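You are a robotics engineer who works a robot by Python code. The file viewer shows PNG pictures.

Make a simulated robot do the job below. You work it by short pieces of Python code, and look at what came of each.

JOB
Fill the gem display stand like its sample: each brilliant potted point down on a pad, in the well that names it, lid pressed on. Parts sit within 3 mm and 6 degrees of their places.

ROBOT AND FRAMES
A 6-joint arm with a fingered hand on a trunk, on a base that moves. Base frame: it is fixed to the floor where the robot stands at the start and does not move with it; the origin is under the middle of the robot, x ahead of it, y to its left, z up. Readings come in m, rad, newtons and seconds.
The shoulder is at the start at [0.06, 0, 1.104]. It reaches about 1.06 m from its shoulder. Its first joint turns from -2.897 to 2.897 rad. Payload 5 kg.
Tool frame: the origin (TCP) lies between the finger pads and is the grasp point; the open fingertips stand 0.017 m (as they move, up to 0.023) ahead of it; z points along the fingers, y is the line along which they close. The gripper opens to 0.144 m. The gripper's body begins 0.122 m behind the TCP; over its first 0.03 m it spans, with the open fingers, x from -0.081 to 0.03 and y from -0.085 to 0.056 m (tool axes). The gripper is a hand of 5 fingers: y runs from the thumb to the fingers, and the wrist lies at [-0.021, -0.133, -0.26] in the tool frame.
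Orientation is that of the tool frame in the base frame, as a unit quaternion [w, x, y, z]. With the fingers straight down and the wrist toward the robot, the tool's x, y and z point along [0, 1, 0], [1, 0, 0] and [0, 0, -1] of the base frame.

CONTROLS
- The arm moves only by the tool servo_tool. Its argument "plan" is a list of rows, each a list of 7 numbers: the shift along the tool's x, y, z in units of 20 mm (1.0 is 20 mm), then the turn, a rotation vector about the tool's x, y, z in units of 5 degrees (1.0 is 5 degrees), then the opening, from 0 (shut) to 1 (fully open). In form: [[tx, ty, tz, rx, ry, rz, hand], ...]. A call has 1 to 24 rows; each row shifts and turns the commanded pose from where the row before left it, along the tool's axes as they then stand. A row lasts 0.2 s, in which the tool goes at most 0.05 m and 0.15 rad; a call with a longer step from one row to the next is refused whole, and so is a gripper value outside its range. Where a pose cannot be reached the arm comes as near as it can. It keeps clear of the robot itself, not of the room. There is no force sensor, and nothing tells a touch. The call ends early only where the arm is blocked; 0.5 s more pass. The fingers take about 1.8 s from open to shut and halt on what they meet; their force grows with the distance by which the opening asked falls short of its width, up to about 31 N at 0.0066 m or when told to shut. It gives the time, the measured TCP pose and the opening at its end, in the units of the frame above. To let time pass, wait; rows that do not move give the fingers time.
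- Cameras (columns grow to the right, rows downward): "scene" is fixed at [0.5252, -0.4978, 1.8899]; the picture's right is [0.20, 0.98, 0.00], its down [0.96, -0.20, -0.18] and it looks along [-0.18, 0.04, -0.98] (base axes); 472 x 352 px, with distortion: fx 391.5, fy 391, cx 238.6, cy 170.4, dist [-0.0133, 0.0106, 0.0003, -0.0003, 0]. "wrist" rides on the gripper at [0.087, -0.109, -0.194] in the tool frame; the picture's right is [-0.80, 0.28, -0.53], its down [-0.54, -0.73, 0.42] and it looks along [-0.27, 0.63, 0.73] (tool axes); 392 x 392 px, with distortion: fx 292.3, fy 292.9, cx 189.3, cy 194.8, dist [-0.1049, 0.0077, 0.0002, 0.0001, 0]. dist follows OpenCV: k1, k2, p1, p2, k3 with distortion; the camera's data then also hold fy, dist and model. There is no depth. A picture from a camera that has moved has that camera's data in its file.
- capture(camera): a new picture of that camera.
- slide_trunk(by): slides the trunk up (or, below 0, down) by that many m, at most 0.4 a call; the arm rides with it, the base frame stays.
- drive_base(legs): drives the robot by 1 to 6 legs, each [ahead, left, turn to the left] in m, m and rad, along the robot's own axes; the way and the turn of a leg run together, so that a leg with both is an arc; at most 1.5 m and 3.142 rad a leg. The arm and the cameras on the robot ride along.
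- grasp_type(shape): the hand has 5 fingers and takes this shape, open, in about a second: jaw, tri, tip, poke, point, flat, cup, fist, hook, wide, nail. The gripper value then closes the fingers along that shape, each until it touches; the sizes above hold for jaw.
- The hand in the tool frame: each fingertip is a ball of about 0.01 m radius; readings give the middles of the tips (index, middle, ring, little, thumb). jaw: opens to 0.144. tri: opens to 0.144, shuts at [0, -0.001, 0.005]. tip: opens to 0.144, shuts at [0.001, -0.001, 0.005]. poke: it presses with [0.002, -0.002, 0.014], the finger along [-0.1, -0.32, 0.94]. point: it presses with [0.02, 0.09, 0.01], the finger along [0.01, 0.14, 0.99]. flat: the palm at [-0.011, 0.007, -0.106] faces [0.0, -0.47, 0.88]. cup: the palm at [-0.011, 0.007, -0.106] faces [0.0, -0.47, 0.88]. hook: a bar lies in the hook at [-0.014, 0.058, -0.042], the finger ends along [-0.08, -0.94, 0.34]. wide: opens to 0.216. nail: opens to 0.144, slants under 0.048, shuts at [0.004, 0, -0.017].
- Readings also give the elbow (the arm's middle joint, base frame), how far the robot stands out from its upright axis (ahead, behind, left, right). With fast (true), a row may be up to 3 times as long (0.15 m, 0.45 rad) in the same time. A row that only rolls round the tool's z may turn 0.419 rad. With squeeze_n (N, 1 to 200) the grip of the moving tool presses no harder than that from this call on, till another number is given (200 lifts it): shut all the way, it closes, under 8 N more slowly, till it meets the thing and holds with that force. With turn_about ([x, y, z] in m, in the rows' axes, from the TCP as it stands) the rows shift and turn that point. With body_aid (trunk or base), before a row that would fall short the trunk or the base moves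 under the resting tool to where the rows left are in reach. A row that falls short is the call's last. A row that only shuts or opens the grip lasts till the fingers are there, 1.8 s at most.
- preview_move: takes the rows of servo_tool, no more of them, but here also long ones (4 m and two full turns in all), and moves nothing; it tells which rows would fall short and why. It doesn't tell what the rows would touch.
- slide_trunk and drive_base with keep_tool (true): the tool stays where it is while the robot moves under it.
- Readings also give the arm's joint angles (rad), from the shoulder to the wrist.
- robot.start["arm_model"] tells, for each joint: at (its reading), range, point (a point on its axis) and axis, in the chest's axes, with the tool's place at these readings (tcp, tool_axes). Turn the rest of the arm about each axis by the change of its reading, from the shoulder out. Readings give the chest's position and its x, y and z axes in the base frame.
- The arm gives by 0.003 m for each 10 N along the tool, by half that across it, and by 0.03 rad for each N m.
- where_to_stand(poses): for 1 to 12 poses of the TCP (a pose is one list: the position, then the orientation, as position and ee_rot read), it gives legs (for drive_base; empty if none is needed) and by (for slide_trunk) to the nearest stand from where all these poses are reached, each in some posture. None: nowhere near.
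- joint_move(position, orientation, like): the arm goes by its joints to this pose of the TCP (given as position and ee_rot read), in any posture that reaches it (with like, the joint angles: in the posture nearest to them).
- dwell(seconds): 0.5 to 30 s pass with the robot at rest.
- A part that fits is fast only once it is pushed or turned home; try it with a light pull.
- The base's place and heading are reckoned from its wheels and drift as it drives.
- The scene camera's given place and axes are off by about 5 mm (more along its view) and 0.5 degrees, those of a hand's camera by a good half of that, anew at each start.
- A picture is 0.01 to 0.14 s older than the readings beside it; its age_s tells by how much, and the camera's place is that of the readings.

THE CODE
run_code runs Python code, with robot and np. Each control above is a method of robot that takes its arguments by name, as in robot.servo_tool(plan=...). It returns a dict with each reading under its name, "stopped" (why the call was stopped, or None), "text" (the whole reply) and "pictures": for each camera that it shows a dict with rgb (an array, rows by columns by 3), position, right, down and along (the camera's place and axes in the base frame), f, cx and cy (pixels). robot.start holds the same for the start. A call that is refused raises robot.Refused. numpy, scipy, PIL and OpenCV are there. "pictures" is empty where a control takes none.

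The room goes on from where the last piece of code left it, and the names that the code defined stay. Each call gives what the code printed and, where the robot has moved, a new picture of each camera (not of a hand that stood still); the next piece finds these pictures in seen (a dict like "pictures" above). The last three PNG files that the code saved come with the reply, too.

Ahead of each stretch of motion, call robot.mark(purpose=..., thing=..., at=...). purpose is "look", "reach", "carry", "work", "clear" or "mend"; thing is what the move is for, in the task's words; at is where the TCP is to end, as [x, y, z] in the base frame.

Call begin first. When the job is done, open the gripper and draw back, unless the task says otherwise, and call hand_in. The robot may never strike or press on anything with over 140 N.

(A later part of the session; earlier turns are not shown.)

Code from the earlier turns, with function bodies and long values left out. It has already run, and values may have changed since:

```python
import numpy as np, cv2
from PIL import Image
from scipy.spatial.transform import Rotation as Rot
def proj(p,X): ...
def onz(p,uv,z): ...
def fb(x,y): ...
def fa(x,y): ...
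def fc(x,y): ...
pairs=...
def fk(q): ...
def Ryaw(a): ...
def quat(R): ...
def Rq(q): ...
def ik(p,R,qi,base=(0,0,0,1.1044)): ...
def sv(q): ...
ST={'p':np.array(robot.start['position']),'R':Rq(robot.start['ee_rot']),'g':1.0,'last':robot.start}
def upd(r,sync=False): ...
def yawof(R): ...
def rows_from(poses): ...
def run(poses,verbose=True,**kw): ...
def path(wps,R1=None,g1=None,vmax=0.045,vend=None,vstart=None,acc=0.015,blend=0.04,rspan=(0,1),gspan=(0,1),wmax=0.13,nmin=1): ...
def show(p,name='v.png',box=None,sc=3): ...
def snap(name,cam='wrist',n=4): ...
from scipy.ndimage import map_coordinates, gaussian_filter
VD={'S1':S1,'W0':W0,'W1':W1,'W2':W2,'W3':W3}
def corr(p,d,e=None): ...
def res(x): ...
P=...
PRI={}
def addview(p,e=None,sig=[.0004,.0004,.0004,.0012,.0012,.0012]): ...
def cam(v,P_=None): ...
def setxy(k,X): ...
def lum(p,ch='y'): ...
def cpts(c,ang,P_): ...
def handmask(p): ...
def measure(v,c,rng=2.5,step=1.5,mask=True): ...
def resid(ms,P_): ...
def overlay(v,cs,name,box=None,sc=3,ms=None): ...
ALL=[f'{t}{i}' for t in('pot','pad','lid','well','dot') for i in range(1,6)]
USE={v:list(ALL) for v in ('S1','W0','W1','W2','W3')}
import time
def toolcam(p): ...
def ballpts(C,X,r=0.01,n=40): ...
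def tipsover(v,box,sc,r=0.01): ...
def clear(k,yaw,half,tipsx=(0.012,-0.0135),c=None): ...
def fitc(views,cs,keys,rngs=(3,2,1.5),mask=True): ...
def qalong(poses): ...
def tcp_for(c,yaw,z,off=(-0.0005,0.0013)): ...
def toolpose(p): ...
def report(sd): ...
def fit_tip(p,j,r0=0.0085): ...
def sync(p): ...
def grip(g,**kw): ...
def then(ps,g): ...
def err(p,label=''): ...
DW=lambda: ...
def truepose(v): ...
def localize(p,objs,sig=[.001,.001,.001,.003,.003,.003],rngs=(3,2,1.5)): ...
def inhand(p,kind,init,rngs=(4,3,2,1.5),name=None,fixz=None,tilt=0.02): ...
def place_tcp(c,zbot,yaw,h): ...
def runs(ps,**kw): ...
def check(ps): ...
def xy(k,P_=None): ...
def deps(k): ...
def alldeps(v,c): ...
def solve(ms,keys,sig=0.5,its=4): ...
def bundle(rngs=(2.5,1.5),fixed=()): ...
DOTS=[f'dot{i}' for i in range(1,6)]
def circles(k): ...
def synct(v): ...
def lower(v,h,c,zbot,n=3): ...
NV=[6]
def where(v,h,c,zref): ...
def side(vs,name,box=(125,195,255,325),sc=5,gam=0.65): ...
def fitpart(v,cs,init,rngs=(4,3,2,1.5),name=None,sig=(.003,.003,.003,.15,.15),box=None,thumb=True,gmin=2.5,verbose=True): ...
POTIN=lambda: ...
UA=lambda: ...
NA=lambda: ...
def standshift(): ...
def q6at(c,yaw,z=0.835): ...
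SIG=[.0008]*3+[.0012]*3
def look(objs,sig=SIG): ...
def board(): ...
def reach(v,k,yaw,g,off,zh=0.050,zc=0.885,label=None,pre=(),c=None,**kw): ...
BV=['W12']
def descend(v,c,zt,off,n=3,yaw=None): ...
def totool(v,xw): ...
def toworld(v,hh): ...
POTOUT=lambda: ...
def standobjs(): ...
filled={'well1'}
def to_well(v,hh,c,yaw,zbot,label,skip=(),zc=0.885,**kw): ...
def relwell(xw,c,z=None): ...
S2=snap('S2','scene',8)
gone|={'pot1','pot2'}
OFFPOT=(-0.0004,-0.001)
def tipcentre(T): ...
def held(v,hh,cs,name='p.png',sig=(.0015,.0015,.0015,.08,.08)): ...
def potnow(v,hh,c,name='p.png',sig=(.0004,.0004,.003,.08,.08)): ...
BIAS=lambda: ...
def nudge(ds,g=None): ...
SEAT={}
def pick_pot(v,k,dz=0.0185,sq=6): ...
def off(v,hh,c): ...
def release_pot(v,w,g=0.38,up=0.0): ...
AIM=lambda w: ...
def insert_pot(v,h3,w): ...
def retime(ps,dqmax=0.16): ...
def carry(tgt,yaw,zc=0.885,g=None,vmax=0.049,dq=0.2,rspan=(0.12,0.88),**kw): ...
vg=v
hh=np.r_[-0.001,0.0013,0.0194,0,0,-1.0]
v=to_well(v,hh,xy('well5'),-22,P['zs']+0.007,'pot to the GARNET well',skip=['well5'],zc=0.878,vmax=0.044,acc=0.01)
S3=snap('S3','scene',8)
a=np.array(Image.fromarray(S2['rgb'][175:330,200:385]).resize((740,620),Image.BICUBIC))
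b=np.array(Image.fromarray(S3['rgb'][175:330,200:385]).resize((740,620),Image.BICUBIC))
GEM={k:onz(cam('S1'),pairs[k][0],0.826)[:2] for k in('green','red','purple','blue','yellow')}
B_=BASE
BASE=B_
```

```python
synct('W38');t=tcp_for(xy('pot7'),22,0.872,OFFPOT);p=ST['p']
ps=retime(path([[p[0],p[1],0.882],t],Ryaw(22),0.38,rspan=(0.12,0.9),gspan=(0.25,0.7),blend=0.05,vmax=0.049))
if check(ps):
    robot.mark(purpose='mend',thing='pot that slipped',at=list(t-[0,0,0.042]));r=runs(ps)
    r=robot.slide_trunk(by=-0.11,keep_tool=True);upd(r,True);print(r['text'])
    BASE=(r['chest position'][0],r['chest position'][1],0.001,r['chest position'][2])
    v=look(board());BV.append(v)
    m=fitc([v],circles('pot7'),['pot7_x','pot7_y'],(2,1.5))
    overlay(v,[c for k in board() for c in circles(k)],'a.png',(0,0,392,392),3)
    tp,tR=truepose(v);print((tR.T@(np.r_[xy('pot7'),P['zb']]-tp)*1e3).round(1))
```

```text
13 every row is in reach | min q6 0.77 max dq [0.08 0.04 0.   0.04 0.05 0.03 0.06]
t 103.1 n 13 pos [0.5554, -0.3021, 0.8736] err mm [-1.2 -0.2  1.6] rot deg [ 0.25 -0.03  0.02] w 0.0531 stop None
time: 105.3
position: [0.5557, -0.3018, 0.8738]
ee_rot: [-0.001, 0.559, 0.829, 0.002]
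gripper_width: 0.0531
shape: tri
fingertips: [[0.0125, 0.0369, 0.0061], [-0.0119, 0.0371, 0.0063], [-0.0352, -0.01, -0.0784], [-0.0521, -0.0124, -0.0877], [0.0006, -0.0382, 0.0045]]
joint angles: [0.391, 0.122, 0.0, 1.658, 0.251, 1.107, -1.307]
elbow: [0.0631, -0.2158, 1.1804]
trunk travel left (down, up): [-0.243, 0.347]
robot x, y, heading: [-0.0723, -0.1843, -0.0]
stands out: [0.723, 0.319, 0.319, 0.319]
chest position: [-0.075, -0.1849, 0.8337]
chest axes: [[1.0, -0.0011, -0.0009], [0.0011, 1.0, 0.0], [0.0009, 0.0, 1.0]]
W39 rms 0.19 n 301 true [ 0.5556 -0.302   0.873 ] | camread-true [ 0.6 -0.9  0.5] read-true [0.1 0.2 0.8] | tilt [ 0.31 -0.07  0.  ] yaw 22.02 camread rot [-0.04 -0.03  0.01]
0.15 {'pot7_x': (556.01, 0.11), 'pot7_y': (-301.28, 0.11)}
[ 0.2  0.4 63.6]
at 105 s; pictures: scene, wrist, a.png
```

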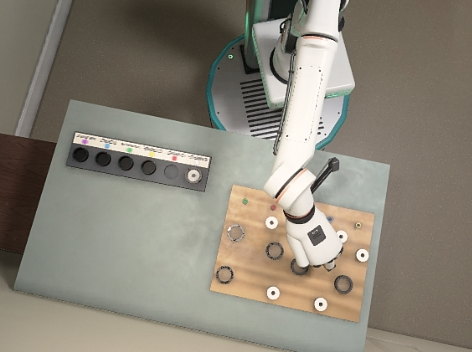

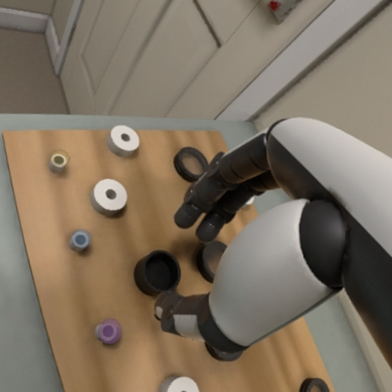

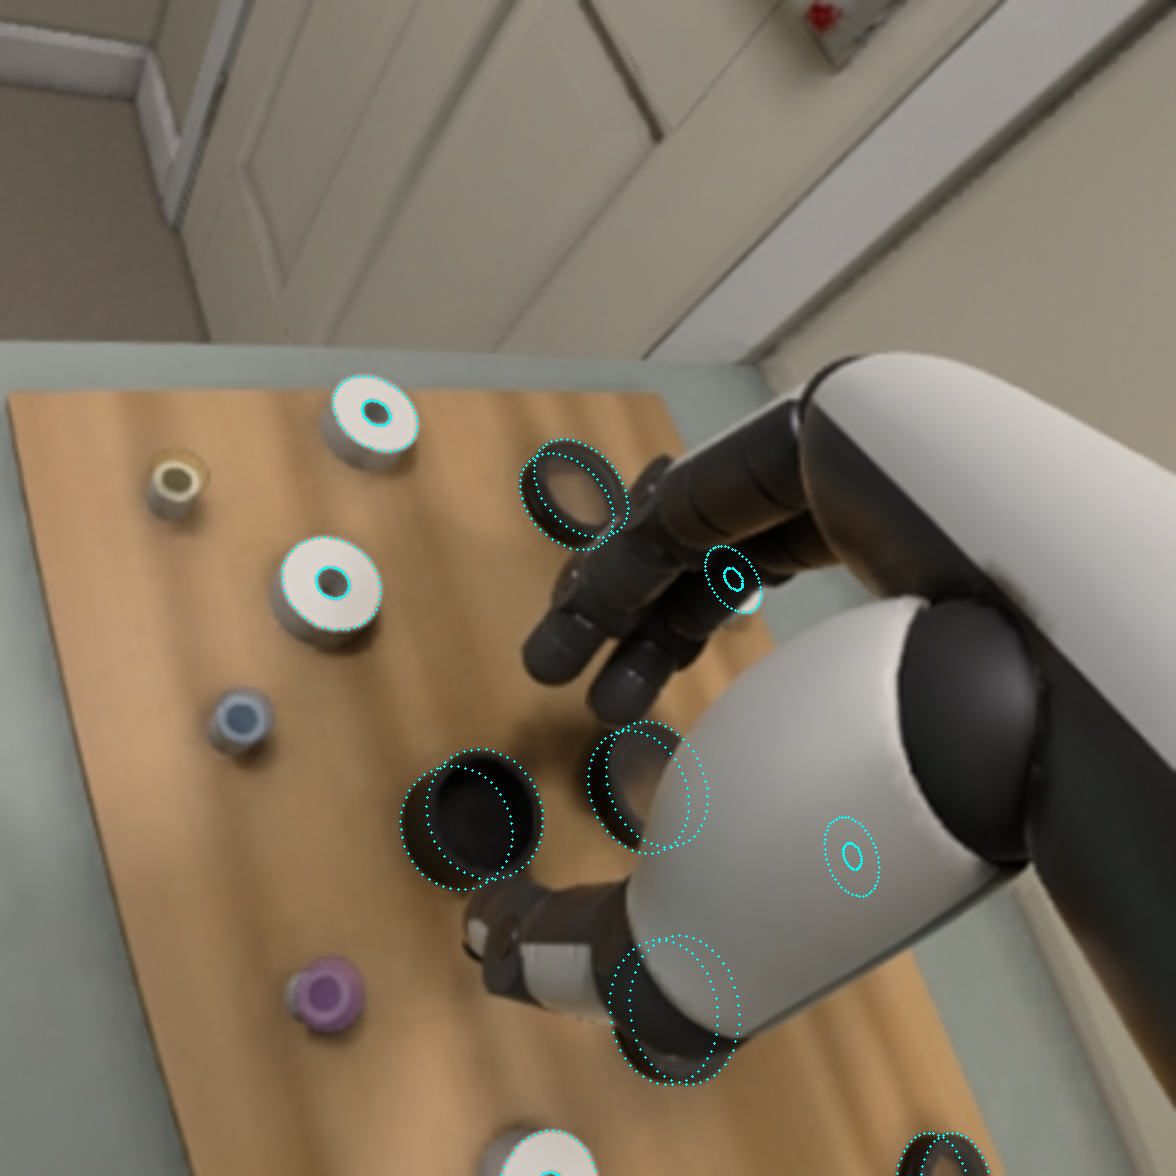

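```python
PL=[f'pad{i}' for i in range(1,6)]+[f'lid{i}' for i in range(1,6)]
USE.update({'W15':PL+['pot3','pot4','pot5','pot6'],'W17':PL+['pot3','pot4','pot5'],'W23':PL+['pot3','pot4','pot5'],'W24':PL+['pot3','pot5'],'W30':PL+['pot3','pot5'],'W31':PL+['pot3'],'W36':PL+['pot3'],'W37':PL,'W39':PL+['pot7'],
 'W18':DOTS+['well3','well4','well5'],'W22':DOTS+['well3','well4','well5'],'W25':DOTS+['well4','well5'],'W29':DOTS+['well4','well5'],'W32':DOTS+['well5','samp0','lid1','lid2'],'W35':DOTS+['well5','samp0','lid1','lid2'],'W38':DOTS+['samp0','lid1','lid2']})
for vv in('W1','W2','S1'): USE[vv]=[k for k in USE[vv] if k!='samp0']+['samp0']
for vv in('W0','W1','W2','W3','W4','W5','S1'): USE[vv]=[k for k in USE[vv] if k not in('pot6','pot7')]
setxy('samp0',xy('well6'));P['sPadZ']=0.012;P['sLidZ']=0.020
_c1=circles
def circles(k):
    if k=='samp0': return [(k,'holeR',('zs','sPadZ'),'all',1,'y',8),(k,'lidR',('zs','sLidZ'),'far',1,'y',4)]
    if k.startswith('seat'): return [(k,'potRi',('zs','rimZ'),'far',1,'y',3),(k,'potR',('zs','rimZ'),'far',1,'y',3)]
    return _c1(k)
for i in range(3): PRI[f'dw{i}']=([-0.0018,-0.0018,0.0][i],0.0015)
for vv in USE:
    if vv[0]=='W' and vv!='W0':
        for i in range(6): PRI[f'e{vv}_{i}']=(0,SIG[i])
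t0=time.time();ms,e,sd=bundle((2.5,1.5));print(e,time.time()-t0);report(sd)
for vv in USE:
    if vv[0]=='W': print(vv,np.round([P[f'e{vv}_{i}']*1e3 for i in range(6)],1),end=' ')
print(xy('samp0')-xy('well6'))
```

```text
0.18747141066009737 8.43886685371399
biasscene=-55.66(21.59) biaswrist=-238.36(21.40) dotR=6.29(0.02) dotn=-38.58(0.06) dotu=-0.18(0.03) ds0=3.69(2.52) ds1=1.11(4.35) ds2=6.21(1.66) ds3=-2.28(4.04) ds4=6.77(2.25) ds5=-6.30(0.75) dw0=-1.28(0.93) dw1=-2.55(0.81) dw2=0.61(1.15) dw3=-3.70(0.56) dw4=1.83(0.52) dw5=-0.99(0.53) holeR=5.46(0.03) lidH=10.96(0.09) lidR=23.44(0.03) padH=14.07(0.07) padR=16.22(0.03) pitch=64.07(0.08) potH=19.84(0.11) potR=19.97(0.04) sLidZ=20.41(0.29) sPadZ=12.89(0.33) sta=1186.11(0.69) wellR=20.84(0.04) wellRf=20.79(0.04) zb=809.97(1.50) zs=818.12(1.51)
W0 [ 0.7  0.5  0.2  0.7 -0.9  0. ] W1 [-0.3 -0.5  0.   0.1 -0.7 -0.3] W2 [-0.  -0.6 -0.  -0.3  1.2  0.2] W3 [ 0.5  0.3  0.   1.2 -0.3 -1.1] W4 [-0.  -0.6 -0.2 -0.7 -0.3  0.3] W5 [-0.6 -0.1  0.1  0.3 -0.4 -0.6] W6 [ 0.5  0.1  0.3  0.2 -0.5 -0.1] W12 [ 0.7  0.6  0.5 -0.9  0.3  0.3] W13 [ 0.4 -0.5  0.1 -0.   0.1  0. ] W7 [-0.3  0.2  0.1  0.6 -0.1 -0.8] W9 [ 0.6 -0.4  0.3 -0.1 -0.4  0.1] W11 [-1.2 -0.8  1.4 -0.2  0.3 -0.3] W14 [ 0.  -0.3 -0.6 -0.3  0.4  0.7] W15 [ 0.4 -1.4  0.  -1.7 -0.5  1.1] W17 [-0.2  0.4 -0.2 -0.7 -0.3  1. ] W23 [ 0.1  1.   0.7  0.2 -0.3 -0.4] W24 [ 0.8 -0.5  0.4 -0.5 -0.4  0.6] W30 [ 0.1  0.5  0.3 -0.3 -0.1  0.7] W31 [-0.1  0.2  0.3  1.1 -0.3  0.4] W36 [-0.1  0.1 -0.5  0.5 -0.1 -0.9] W37 [-0.7 -0.5 -0.8  0.2  0.4 -0.6] W39 [-0.4  0.4 -0.3  0.7  0.3 -0.5] W18 [-0.4  0.8 -0.2  0.5  0.7 -0. ] W22 [ 0.8  0.3 -0.2 -0.1 -0.  -0.1] W25 [ 0.4  1.4  0.8  0.3 -0.1 -0.1] W29 [-1.1  1.  -0.5  0.4  0.9 -0.1] W32 [ 0.4 -0.5 -0.7 -0.5  0.1  0.1] W35 [ 0.6 -0.2 -0.4 -1.3  0.4 -0.2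] W38 [-0.9 -0.4 -0.8  1.8 -0.4  0.5] [-0.00039411 -0.00014793]
at 105 s; pictures: none, as the robot has not moved
```

```python
v='W39';_=localize(VD[v],board(),sig=SIG)
OFFPOT=(0.0,-0.0005)
def standobjs(): return DOTS+['samp0']+[f'well{i}' for i in range(1,6) if f'well{i}' not in filled]+[k for k in('lid1','lid2') if k not in gone]
v,hh=pick_pot(v,'pot7',dz=0.0195,sq=5);vg=v
assert hh[2]<0.022
v=to_well(v,hh,xy('well5'),-15,P['zs']+0.007,'pot to the GARNET well',skip=['well5'],zc=0.874,vmax=0.035,acc=0.007)
print(tipcentre(VD[v]['tips']))
h3=potnow(v,hh,xy('well5'));side([vg,v],'b.png')
```

```text
W39 rms 0.09 n 303 true [ 0.5557 -0.3023  0.8732] | camread-true [ 0.5 -0.5  0.3] read-true [-0.   0.5  0.6] | tilt [ 0.31 -0.09  0.  ] yaw 21.99 camread rot [-0.04 -0.01  0.03]
t 107.8 n 6 pos [0.5575, -0.3023, 0.8301] err mm [ 0.1 -0.6  0.6] rot deg [-0.05  0.06  0.02] w 0.0314 stop None
[[0.0128, 0.0247, 0.0056], [-0.0122, 0.0253, 0.0062]] [0.0006, -0.0302, 0.0038] (array([-0.3, -1.2]), np.float64(29.0))
W40 rms 0.09 n 265 true [ 0.5582 -0.3024  0.8294] | camread-true [-0.8 -1.1 -0.9] read-true [-0.7  0.1  0.7] | tilt [ 0.31 -0.09  0.  ] yaw 21.98 camread rot [-0.    0.02 -0.04]
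W40 part [ 0.5569 -0.302   0.8098] tilt [-0.5  0.3] sd [0.2 0.1 0.3] [0.4 0.3] rms 0.23 n 147 | in tool [ 0.8 -1.1 19.6]
18 every row is in reach | min q6 1.03 max dq [0.07 0.03 0.   0.03 0.03 0.05 0.04]
t 112.5 n 18 pos [0.3071, -0.6342, 0.8461] err mm [-0.4 -0.7  1.4] rot deg [-0.66 -0.08  0.14] w 0.0306 stop None
[[0.0131, 0.0242, 0.0057], [-0.012, 0.025, 0.005]] [0.0002, -0.0304, 0.0045]
W41 rms 0.21 n 250 true [ 0.3076 -0.6341  0.8456] | camread-true [-0.   0.7 -0.2] read-true [-0.5 -0.1  0.5] | tilt [-0.48 -0.09 -0.  ] yaw -14.94 camread rot [ 0.   -0.01 -0.06]
(array([-0.3, -1.5]), np.float64(28.9))
W41 part [ 0.3068 -0.6334  0.8257] tilt [-0.5 -0.4] sd [0.2 0.3 0.5] [0.3 0.5] rms 0.33 n 114 | in tool [ 0.6 -1.  19.9]
   rel place u,n,z mm [-0.7  0.5  7.6] top leans to u,n deg [ 0.3 -0.5]
at 112 s; pictures: scene, wrist, b.png
```

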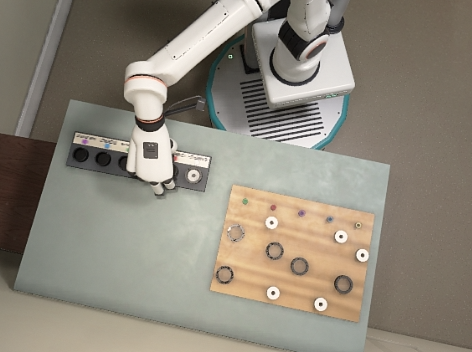

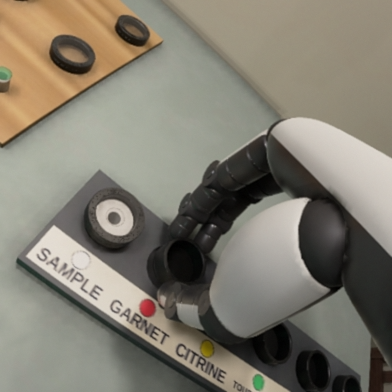

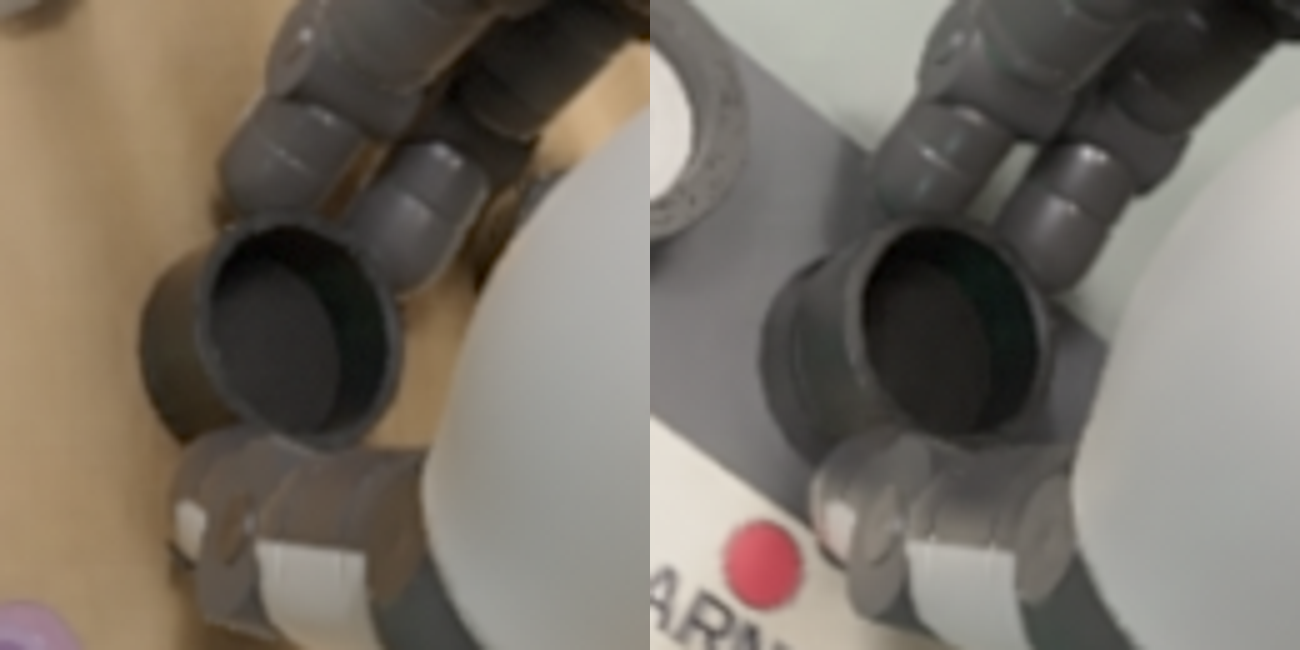

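```python
AIM=lambda w:xy(w)+NA()[:2]*0.0002-UA()[:2]*0.0002
v,h3,ok=insert_pot(v,h3,'well5')
xw=toworld(v,h3)
if ok and xw[2]-P['zs']<-0.0017 and np.degrees(np.hypot(*xw[3:]))<1.6:
    v,tl=release_pot(v,'well5',g=0.36,up=0.5);side([v],'a.png')
```

```text
t 113.4 n 2 pos [0.3073, -0.632, 0.8403] err mm [-0.2  1.5  0.8] rot deg [-0.18  0.01  0.08] w 0.0296 stop None
W42 rms 0.2 n 231 true [ 0.3072 -0.6326  0.84  ] | camread-true [-0.4  0.3 -0.1] read-true [0.1 0.6 0.3] | tilt [-0.52 -0.07 -0.  ] yaw -14.9 camread rot [-0.01  0.05  0.03]
W42 part [ 0.3062 -0.6322  0.8196] tilt [-2.   0.2] sd [0.2 0.3 0.5] [0.4 0.4] rms 0.38 n 121 | in tool [ 0.3 -1.1 20.4]
   rel place u,n,z mm [ 0.1 -0.5  1.5] top leans to u,n deg [ 1.9 -0.5]
0.772612094763638
t 114.4 n 3 pos [0.3057, -0.6334, 0.8348] err mm [-2.  -0.2 -1.3] rot deg [-0.14 -0.01  0.04] w 0.0294 stop None
W43 rms 0.21 n 232 true [ 0.3075 -0.6336  0.8355] | camread-true [-0.8  0.3  0.2] read-true [-1.8  0.2 -0.7] | tilt [-0.49 -0.1  -0.  ] yaw -14.91 camread rot [-0.03  0.01 -0.11]
W43 part [ 0.3065 -0.6332  0.8147] tilt [-1.5  0.3] sd [0.3 0.4 0.6] [0.4 0.5] rms 0.38 n 121 | in tool [ 0.3 -1.1 20.9]
   rel place u,n,z mm [-0.6  0.2 -3.5] top leans to u,n deg [ 1.5 -0.2]
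aimed z -0.0023767075562182126 tcp over stand 0.017415767197037746
t 116.1 n 2 pos [0.3071, -0.6333, 0.8363] err mm [-0.4  0.3  0.3] rot deg [-0.17  0.02  0.05] w 0.0498 stop None
W44 rms 0.2 n 235 true [ 0.3082 -0.6337  0.8362] | camread-true [-1.5 -0.6 -0.1] read-true [-1.1  0.4  0.1] | tilt [-0.48 -0.13 -0.  ] yaw -14.88 camread rot [-0.03  0.03  0.01]
W44 part [ 0.3066 -0.6315  0.8122] tilt [ 0.8 -0.6] sd [0.2 0.3 0.4] [0.4 0.4] rms 0.35 n 135 | in tool [ 1.9 -2.2 23.9]
   rel place u,n,z mm [ 0.9 -0.4 -5.9] top leans to u,n deg [-1.  -0.2]
at 116 s; pictures: scene, wrist, b.png, a.png
```

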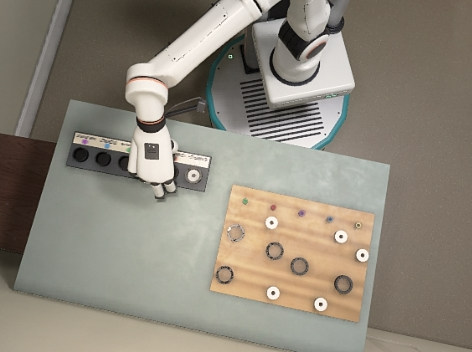

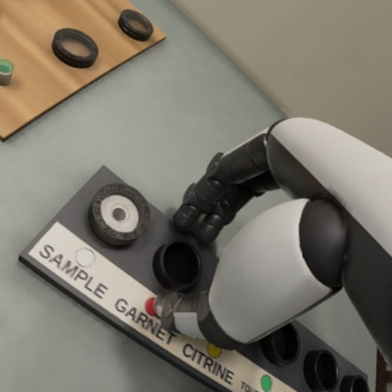

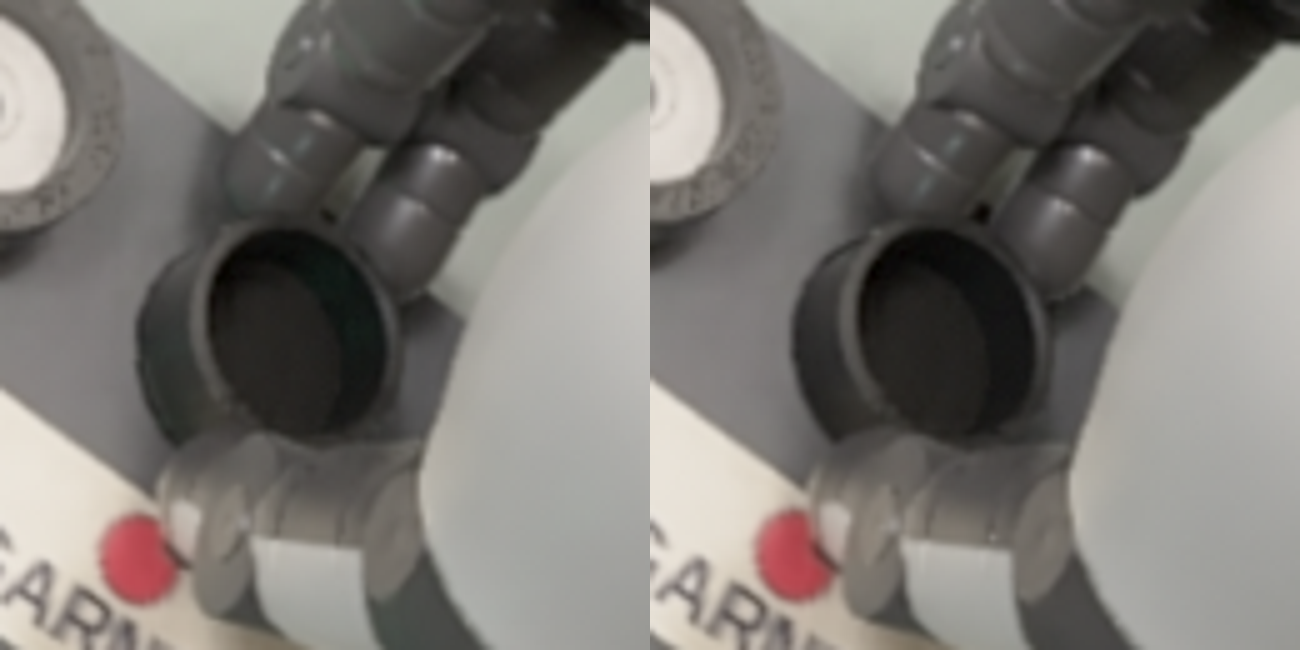

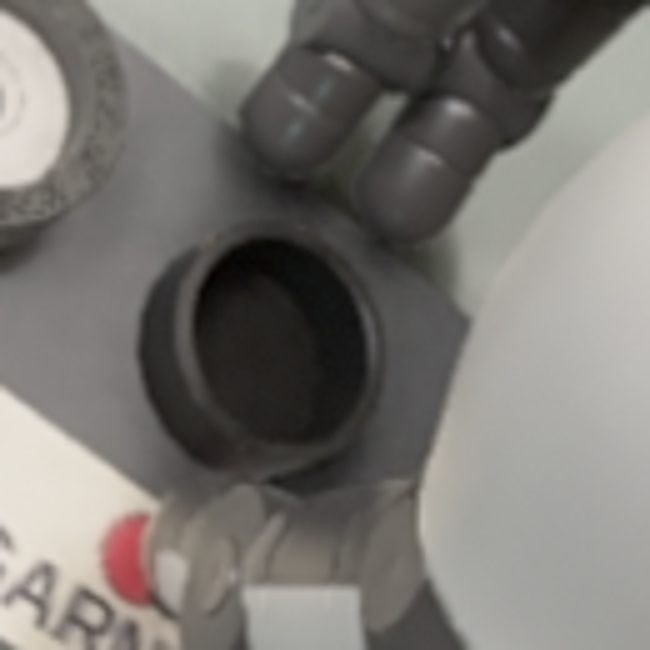

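```python
P['rimZ']=0.014;P['flZ']=-0.0024
_c2=_c1
def circles(k):
    if k=='samp0': return [(k,'holeR',('zs','sPadZ'),'all',1,'y',8),(k,'lidR',('zs','sLidZ'),'far',1,'y',4)]
    if k.startswith('seat'): return [(k,'potRi',('zs','rimZ'),'all',1,'y',3),(k,'potRn',('zs','rimZ'),'near',-1,'y',3),(k,'potRi',('zs','flZ'),'far',-1,'y',2.5)]
    if k.startswith('inpad'): return [(k,'holeR',('zs','padZ'),'all',1,'y',10),(k,'padR',('zs','padZ'),'far',-1,'y',20)]
    return _c1(k)
P['potRn']=0.020;P['padZ']=0.012
for i in range(1,6): setxy(f'seat{i}',SEAT[f'well{i}'] if i>1 else xy('well1')+[0.0005,0.0008])
USE['W11']+=['seat1'];USE['W22']+=['seat2'];USE['W29']+=['seat3','seat1'];USE['W25']+=['seat1'];USE['W35']+=['seat4','seat2','seat1'];USE['W32']+=['seat2','seat1'];USE['W38']+=['seat1','seat2','seat3']
USE['W41']=DOTS+['samp0','lid1','lid2','seat1','seat2','seat3'];USE['W44']=USE['W41']+['seat5']
ms,e,sd=bundle((2,1.5));print(e);report(sd)
for i in range(1,6):
    d=np.r_[xy(f'seat{i}')-xy(f'well{i}'),0];print(i,round(d@UA()*1e3,2),round(d@NA()*1e3,2),round(sd[f'seat{i}_x']*1e3,2),end=' | ')
overlay('W44',[c for k in USE['W44']+['seat4'] for c in circles(k)],'a.png',(70,170,392,392),4,ms)
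print()
for i in range(1,6):
    k=f'pad{i}';print(k,[(y,round(clear(k,y,0.0345)[0]*1e3)) for y in range(-50,40,10)])
```

```text
0.19674923681386908
biasscene=-61.84(21.52) biaswrist=-260.66(20.11) dotR=6.25(0.02) dotn=-38.56(0.06) dotu=-0.22(0.03) ds0=3.30(2.50) ds1=0.13(4.34) ds2=6.17(1.65) ds3=-3.09(4.02) ds4=7.14(2.24) ds5=-6.02(0.75) dw0=-1.31(0.93) dw1=-2.52(0.81) dw2=0.59(1.15) dw3=-3.72(0.53) dw4=1.80(0.51) dw5=-0.95(0.52) flZ=-2.64(0.19) holeR=5.49(0.03) lidH=11.02(0.08) lidR=23.46(0.03) padH=14.11(0.07) padR=16.20(0.03) pitch=64.03(0.07) potH=19.89(0.11) potR=19.99(0.04) potRi=17.09(0.04) potRn=19.42(0.06) rimZ=13.43(0.15) sLidZ=20.36(0.26) sPadZ=12.87(0.29) sta=1185.88(0.67) wellR=20.84(0.04) wellRf=20.78(0.04) zb=809.84(1.50) zs=818.26(1.51)
1 0.58 0.7 0.63 | 2 0.15 0.66 0.62 | 3 0.37 0.09 0.62 | 4 0.84 -0.12 0.62 | 5 0.55 -0.36 0.62 | 
pad1 [(-50, 2), (-40, -3), (-30, -9), (-20, -12), (-10, -9), (0, -4), (10, 2), (20, 5), (30, 7)]
pad2 [(-50, 7), (-40, 12), (-30, 17), (-20, 17), (-10, 12), (0, 7), (10, 3), (20, 2), (30, 3)]
pad3 [(-50, 24), (-40, 24), (-30, 22), (-20, 22), (-10, 23), (0, 24), (10, 20), (20, 16), (30, 14)]
pad4 [(-50, 31), (-40, 33), (-30, 37), (-20, 40), (-10, 40), (0, 42), (10, 45), (20, 49), (30, 53)]
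pad5 [(-50, 14), (-40, 18), (-30, 22), (-20, 27), (-10, 33), (0, 39), (10, 42), (20, 41), (30, 41)]
at 116 s; pictures: a.png
```

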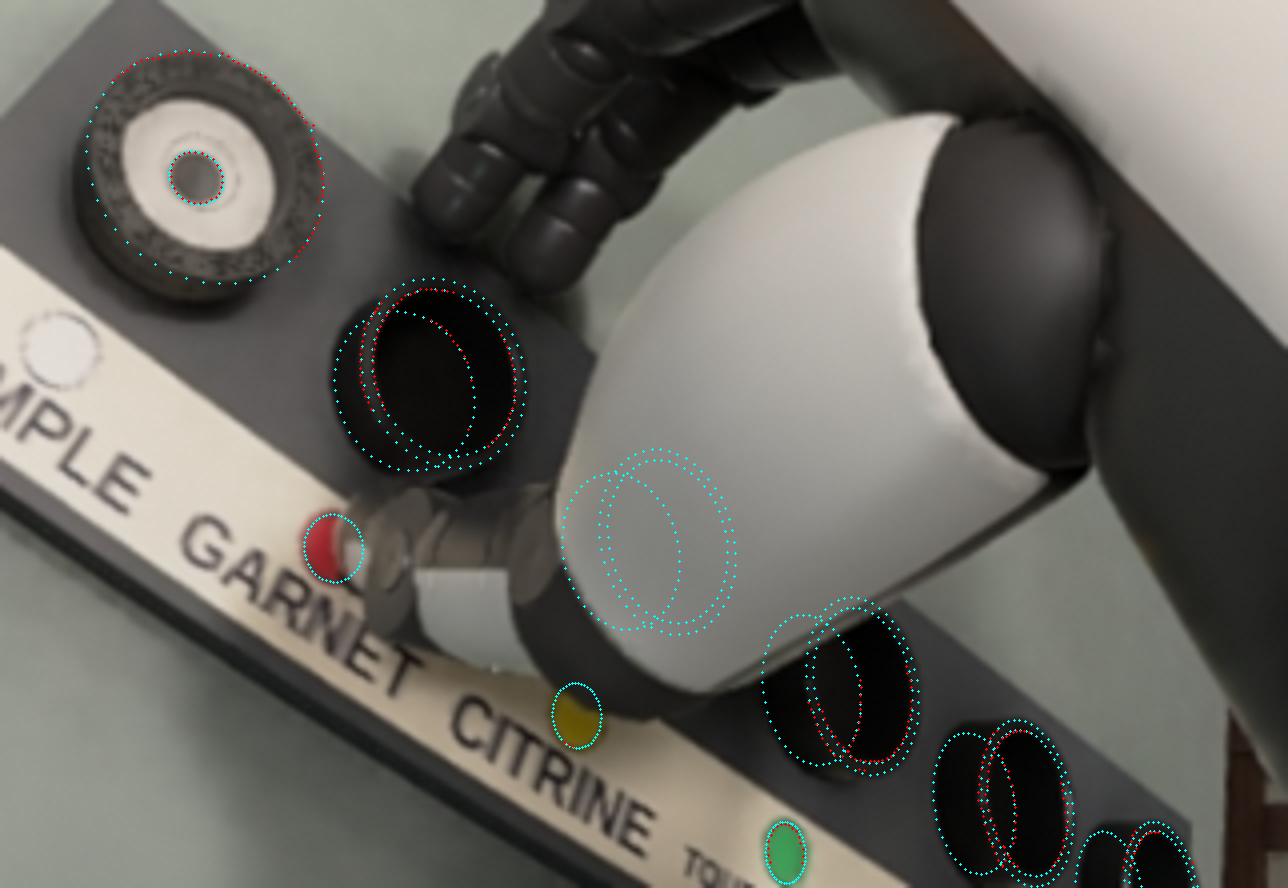

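```python
TILT=[np.radians(-2.0)]
def Ryaw(a):
    a=np.radians(a);y=np.array([np.cos(a),np.sin(a),0]);z=np.array([0,0,-1.]);return np.c_[np.cross(y,z),y,z]@Rot.from_rotvec([TILT[0],0,0]).as_matrix()
seats={f'seat{i}' for i in range(1,6)}
def standobjs(): return DOTS+['samp0']+sorted(seats)+[k for k in('lid1','lid2') if k not in gone]
OFFPAD=(0.0,0.0)
v='W44';_=localize(VD[v],USE['W44'],sig=SIG)
v=reach(v,'pad4',-15,0.32,OFFPAD,label='first pad',zc=0.872,zh=0.042,gspan=(0.3,0.8));BV.append(v)
m=fitc([v],circles('pad4'),['pad4_x','pad4_y'],(2,1.5))
PADC=lambda:[(P['padR'],P['padH'],'all',-1),(P['holeR'],P['padH'],'all',1)]
def pick_pad(v,k,dz=0.0172,sq=5):
    ps=descend(v,xy(k),P['zb']+dz,OFFPAD);ps=then(then(ps,ST['g']),0.0);r=run(ps+ps[-1:],squeeze_n=sq);gone.add(k);print(r['fingertips'][:2],r['fingertips'][4],tipcentre(r['fingertips']))
    v=look(board());BV.append(v);b=np.r_[xy(k),P['zb']]
    xw=fitpart(v,PADC(),b,name='p.png',sig=(.003,.003,.0003,.03,.03),gmin=10);return v,totool(v,xw)
v,hh=pick_pad(v,'pad4');vg=v;side([v],'a.png',gam=1)
```

```text
W44 rms 0.2 n 474 true [ 0.3078 -0.6336  0.8365] | camread-true [-1.1 -0.7 -0.4] read-true [-0.7  0.3 -0.2] | tilt [ 0.    1.84 -0.01] yaw -14.93 camread rot [ 0.   -0.    0.05]
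13 every row is in reach | min q6 0.84 max dq [0.1  0.06 0.   0.08 0.06 0.06 0.13]
t 119.8 n 13 pos [0.6758, -0.4262, 0.8496] err mm [-0.4 -0.9 -2.2] rot deg [ 0.29  0.16 -0.11] w 0.0451 stop None
W45 rms 0.2 n 343 true [ 0.6764 -0.4257  0.851 ] | camread-true [-0.7 -0.7  0.5] read-true [-0.6 -0.5 -1.4] | tilt [0.37 0.12 0.01] yaw -15.14 camread rot [-0.01  0.04 -0.01]
0.2 {'pad4_x': (676.2, 0.1), 'pad4_y': (-425.31, 0.09)}
t 122.4 n 6 pos [0.676, -0.4248, 0.8277] err mm [-0.2  0.5  0.7] rot deg [-0.08  0.04  0.01] w 0.024 stop None
[[0.0128, 0.0235, 0.0053], [-0.0124, 0.0236, 0.0053]] [-0.0002, -0.0226, 0.0045] (array([0.1, 2.2]), np.float64(24.8))
W46 rms 0.21 n 313 true [ 0.6765 -0.4248  0.8279] | camread-true [-1.2 -0.6 -0.1] read-true [-0.5  0.  -0.2] | tilt [0.36 0.08 0.01] yaw -15.13 camread rot [ 0.04  0.03 -0.08]
W46 part [ 0.6781 -0.4265  0.8098] tilt [1.3 1.7] sd [0.3 0.3 0.3] [0.6 0.9] rms 0.34 n 85 | in tool [-1.2  1.4 18.1]
at 122 s; pictures: scene, wrist, a.png
```

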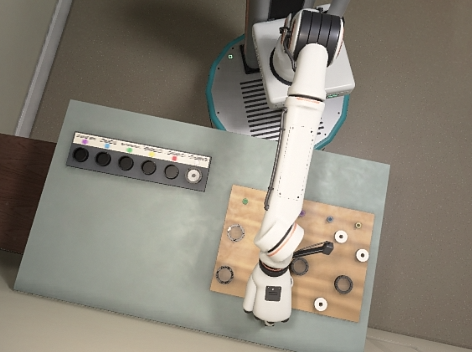

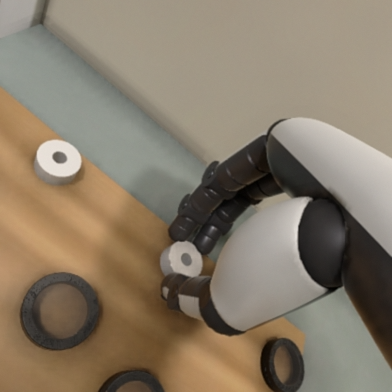

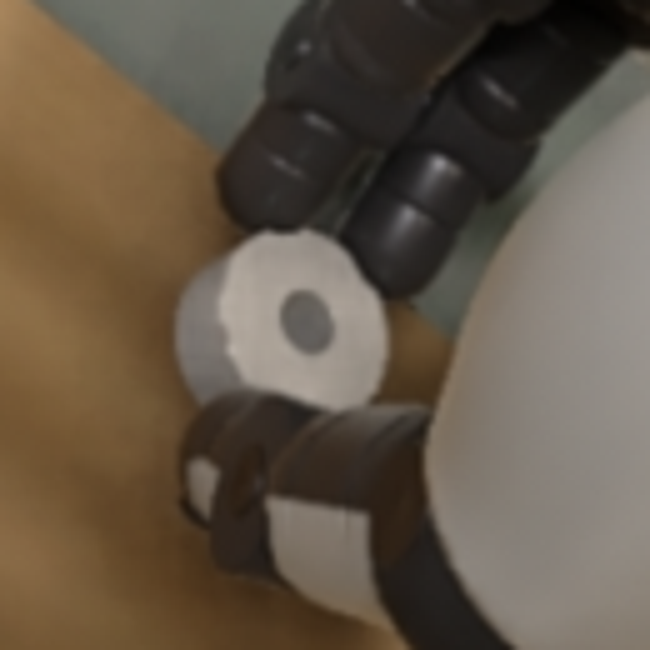

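```python
ZR=lambda:P['zs']+P['rimZ']
def padnow(v,hh,c,sig=(.0005,.0005,.0015,.04,.04)):
    xw=fitpart(v,PADC(),toworld(v,hh),name='p.png',sig=sig,rngs=(3,2,1.5),gmin=10);relwell(xw,c,ZR());return totool(v,xw)
v=to_well(v,hh,xy('seat1'),-24,ZR()+0.007,'pad to the AMETHYST pot',skip=['seat1'],zc=0.868,vmax=0.036,acc=0.007)
print(tipcentre(VD[v]['tips']))
h3=padnow(v,hh,xy('seat1'));side([vg,v],'b.png',gam=0.7)
```

```text
24 every row is in reach | min q6 0.81 max dq [0.06 0.05 0.   0.07 0.05 0.05 0.08]
t 128.4 n 24 pos [0.2105, -0.8684, 0.8572] err mm [ 0.7 -0.8  0.5] rot deg [-0.1  -0.13  0.17] w 0.0 stop None
[[0.0125, 0.0071, 0.0061], [-0.0118, 0.0064, 0.005]] [0.0003, -0.0075, 0.0042]
W47 rms 0.45 n 387 true [ 0.2103 -0.8681  0.858 ] | camread-true [-1.5  1.8  0.1] read-true [ 0.2 -0.3 -0.8] | tilt [-0.08 -0.26  0.  ] yaw -23.83 camread rot [ 0.09 -0.01 -0.01]
(array([0.4, 4.8]), np.float64(12.3))
W47 part [ 0.2131 -0.87    0.842 ] tilt [1.  2.8] sd [1.  0.5 1.4] [2.3 3. ] rms 0.26 n 10 | in tool [-0.6  2.7 16.1]
   rel place u,n,z mm [ 0.4  2.  10.3] top leans to u,n deg [0.1 3. ]
at 128 s; pictures: scene, wrist, b.png
```

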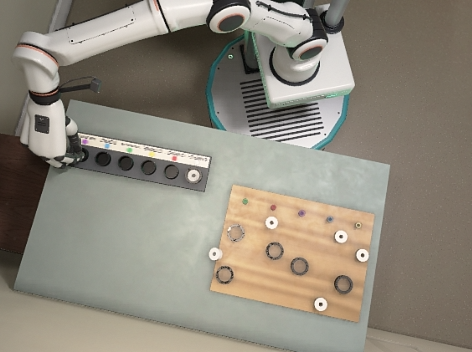

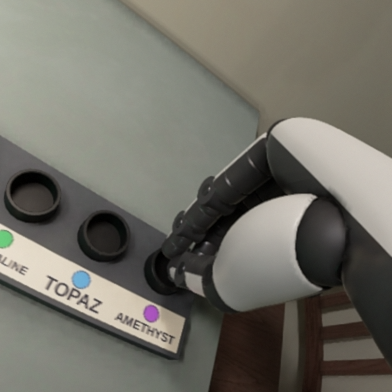

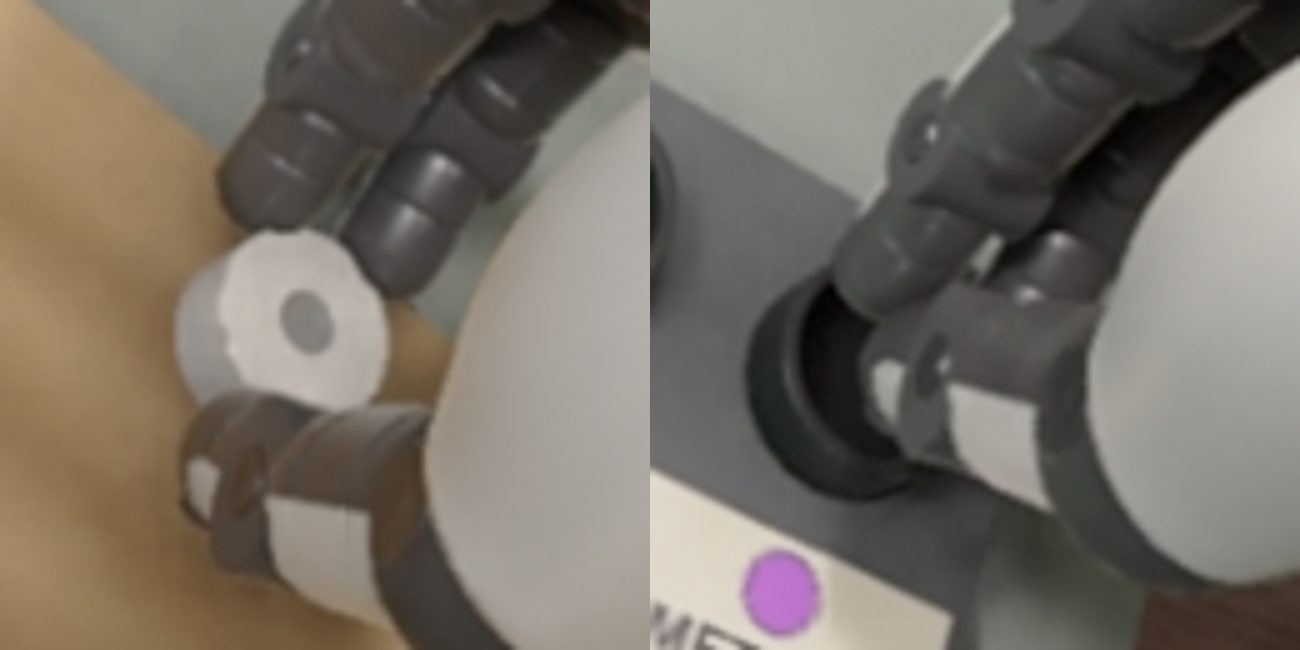

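```python
S4=snap('S4','scene',8);addview(S4)
a=np.array(Image.fromarray(S3['rgb'][175:330,190:385]).resize((780,620),Image.BICUBIC));b=np.array(Image.fromarray(S4['rgb'][175:330,190:385]).resize((780,620),Image.BICUBIC))
Image.fromarray(np.hstack([a,b])).save('b.png')
setxy('pad6',onz(cam('S4'),[215,254],0.824));m=fitc(['S4'],circles('pad6'),['pad6_x','pad6_y'],(2,1.5))
overlay('S4',circles('pad6')+circles('lid2')+circles('lid1'),'a.png',(195,220,255,290),14,m)
bc0=onz(cam('S1'),pairs['bc0'][0],P['zb']);bc2=onz(cam('S1'),pairs['bc2'][0],P['zb']);d=(bc2-bc0)/np.linalg.norm(bc2-bc0);nn=np.array([-d[1],d[0],0])
print('pad centre inside the board edge, mm',(np.r_[xy('pad6'),P['zb']]-bc0)@nn*1e3)
for k in('lid1','lid2'): o=xy(k).copy();fitc(['S4'],circles(k),[k+'_x',k+'_y'],(2,1.5));print(k,(xy(k)-o)*1e3);setxy(k,o)
print(ST['last']['text'])
```

```text
0.4 {'pad6_x': (548.15, 0.39), 'pad6_y': (-555.61, 0.44)}
pad centre inside the board edge, mm -6.808096824779087
0.39 {'lid1_x': (505.93, 0.5), 'lid1_y': (-490.98, 0.51)}
lid1 [ 1.5160949  -0.20023884]
0.35 {'lid2_x': (606.63, 0.39), 'lid2_y': (-541.07, 0.38)}
lid2 [-0.00070721 -0.12172642]
time: 128.4
position: [0.2105, -0.8684, 0.8572]
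ee_rot: [0.016, 0.838, 0.546, 0.01]
gripper_width: 0.0
shape: tri
fingertips: [[0.0125, 0.0071, 0.0061], [-0.0118, 0.0064, 0.005], [-0.0356, -0.007, -0.0915], [-0.0522, -0.0096, -0.0985], [0.0003, -0.0075, 0.0042]]
joint angles: [1.436, 0.616, 0.0, 1.018, 0.223, 1.398, -1.566]
elbow: [0.0156, -0.4202, 1.1003]
joints allow a turn about the tool's z of: [2.443, -0.349]
trunk travel left (down, up): [-0.243, 0.347]
robot x, y, heading: [-0.0723, -0.1843, -0.0]
stands out: [0.344, 0.319, 0.319, 0.775]
chest position: [-0.0761, -0.1858, 0.8356]
chest axes: [[1.0, -0.0011, 0.0], [0.0011, 1.0, 0.0016], [0.0, -0.0016, 1.0]]
at 128 s; pictures: b.png, a.png
```

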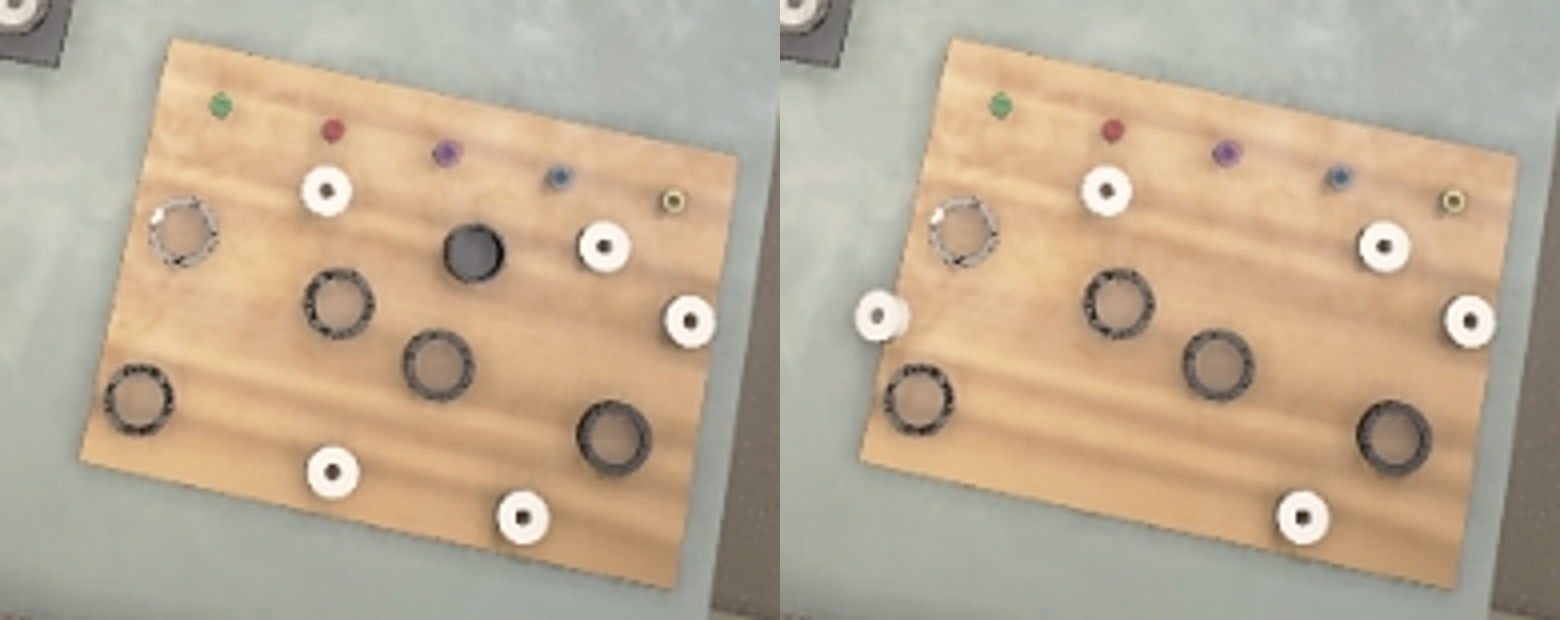

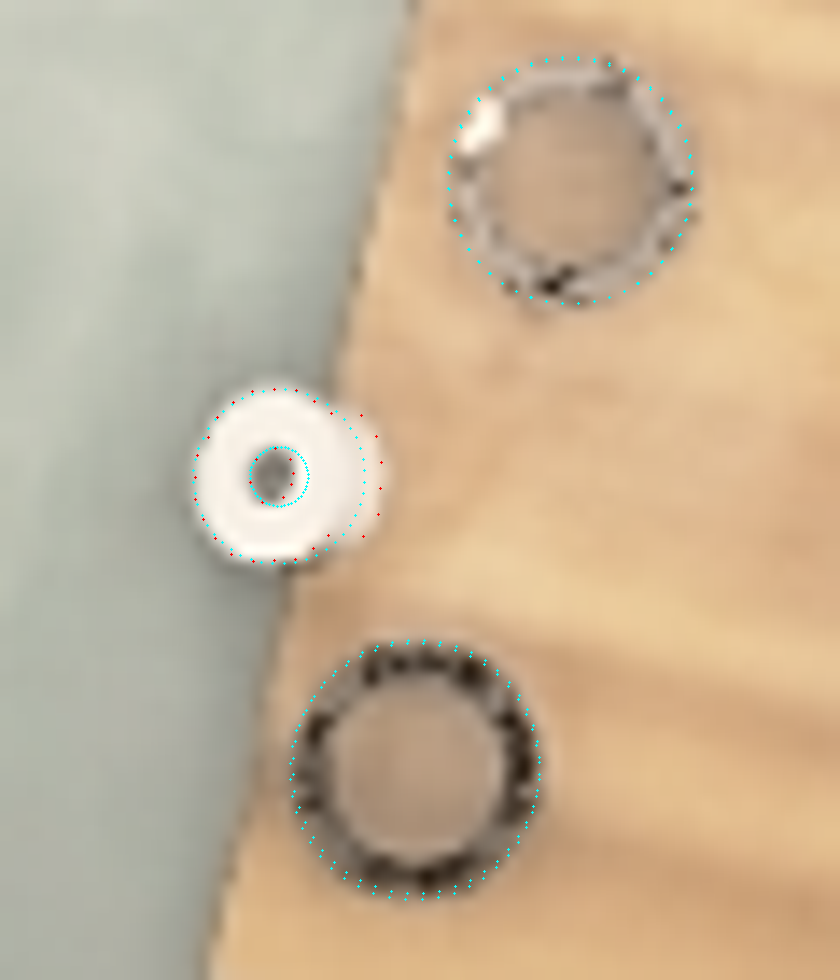

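```python
gone.add('pad4')
v=reach('W47','pad5',-5,0.32,OFFPAD,label='pad',zc=0.874,zh=0.040,gspan=(0.3,0.8));BV.append(v)
m=fitc([v],circles('pad5'),['pad5_x','pad5_y'],(2,1.5))
v,hh=pick_pad(v,'pad5',dz=0.0158);vg=v
def padpx(v):
    """sub-pixel centre of the pad's hole in the picture"""
    p=VD[v];C=cam(v);xw=toworld(v,hh);uv=proj(C,xw[:3]+[0,0,P['padH']]);L=lum(p)
    for it in range(3):
        ang=np.linspace(0,2*np.pi,32,endpoint=False);nr=np.c_[np.cos(ang),np.sin(ang)];ts=np.arange(2,10,.1);sp=uv+nr[:,None,:]*ts[None,:,None]
        I=map_coordinates(L,[sp[...,1],sp[...,0]],order=3);G=I[:,10:]-I[:,:-10];pts=uv+nr*ts[5:-5][G.argmax(1)][:,None];uv=uv+2*(pts.mean(0)-uv)*0.8
    return uv.round(2)
print(padpx(v))
synct(v);robot.mark(purpose='carry',thing='pad to the GARNET pot',at=list(np.r_[xy('seat5'),0.85]))
r=run(nudge([(0,0,3),(0,0,3)]));print(r['fingertips'])
v=look(board());print(padpx(v))
for i in range(3):
    r=robot.dwell(seconds=1.0);upd(r);NV[0]+=1;p=snap(f'W{NV[0]}',n=2);addview(p);print(r['time'],padpx(p['name']),r['gripper_width'],r['fingertips'])
side([vg,p['name']],'a.png',gam=0.8)
```

```text
20 every row is in reach | min q6 0.88 max dq [0.08 0.08 0.   0.13 0.06 0.08 0.08]
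t 133.3 n 20 pos [0.7291, -0.3099, 0.8453] err mm [ 0.5  0.  -4.5] rot deg [-0.38  0.39  0.05] w 0.045 stop None
W48 rms 0.09 n 184 true [ 0.73   -0.3097  0.8461] | camread-true [-0.2  0.2  0. ] read-true [-0.9 -0.2 -0.8] | tilt [-0.28  0.26 -0.01] yaw -4.89 camread rot [-0.01  0.02  0.06]
0.18 {'pad5_x': (728.69, 0.1), 'pad5_y': (-309.94, 0.09)}
t 136.1 n 6 pos [0.7267, -0.3112, 0.828] err mm [-2.  -1.3  2.4] rot deg [-0.09  0.45 -0.14] w 0.0213 stop None
[[0.0121, 0.0165, 0.0059], [-0.0133, 0.0204, 0.006]] [-0.0008, -0.0285, 0.0052] (array([-3.9, -3.3]), np.float64(25.4))
W49 rms 0.2 n 145 true [ 0.7273 -0.3105  0.8268] | camread-true [ 0.5 -1.4  0.7] read-true [-0.6 -0.7  1.2] | tilt [-0.24  0.54 -0.01] yaw -4.93 camread rot [-0.04 -0.01 -0.02]
W49 part [ 0.7241 -0.3119  0.8098] tilt [0.2 1. ] sd [0.3 0.2 0.3] [0.6 0.8] rms 0.22 n 88 | in tool [-1.6 -3.4 16.9]
[185.11 264.25]
t 137.0 n 2 pos [0.7262, -0.3121, 0.8309] err mm [-1.1 -1.6 -1.9] rot deg [-0.06 -0.07 -0.01] w 0.0209 stop None
[[0.0121, 0.0165, 0.0059], [-0.0133, 0.0204, 0.006], [-0.0357, -0.0068, -0.0906], [-0.0512, -0.0081, -0.0982], [-0.0008, -0.0285, 0.0052]]
W50 rms 0.19 n 146 true [ 0.7277 -0.3112  0.8313] | camread-true [-0.  -0.  -0.4] read-true [-1.5 -0.9 -0.4] | tilt [-0.19  0.32 -0.01] yaw -4.96 camread rot [ 0.02 -0.   -0.06]
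[185.11 264.18]
138.0 [185.11 264.19] 0.0209 [[0.0121, 0.0165, 0.0059], [-0.0133, 0.0204, 0.006], [-0.0357, -0.0068, -0.0906], [-0.0512, -0.0081, -0.0982], [-0.0008, -0.0285, 0.0052]]
139.0 [185.33 264.19] 0.0209 [[0.0121, 0.0165, 0.0059], [-0.0133, 0.0204, 0.006], [-0.0357, -0.0068, -0.0906], [-0.0512, -0.0081, -0.0982], [-0.001, -0.0272, 0.0047]]
140.0 [185.35 264.19] 0.0209 [[0.0121, 0.0165, 0.0059], [-0.0133, 0.0204, 0.006], [-0.0357, -0.0068, -0.0906], [-0.0512, -0.0081, -0.0982], [-0.001, -0.0272, 0.0047]]
at 140 s; pictures: scene, wrist, a.png
```

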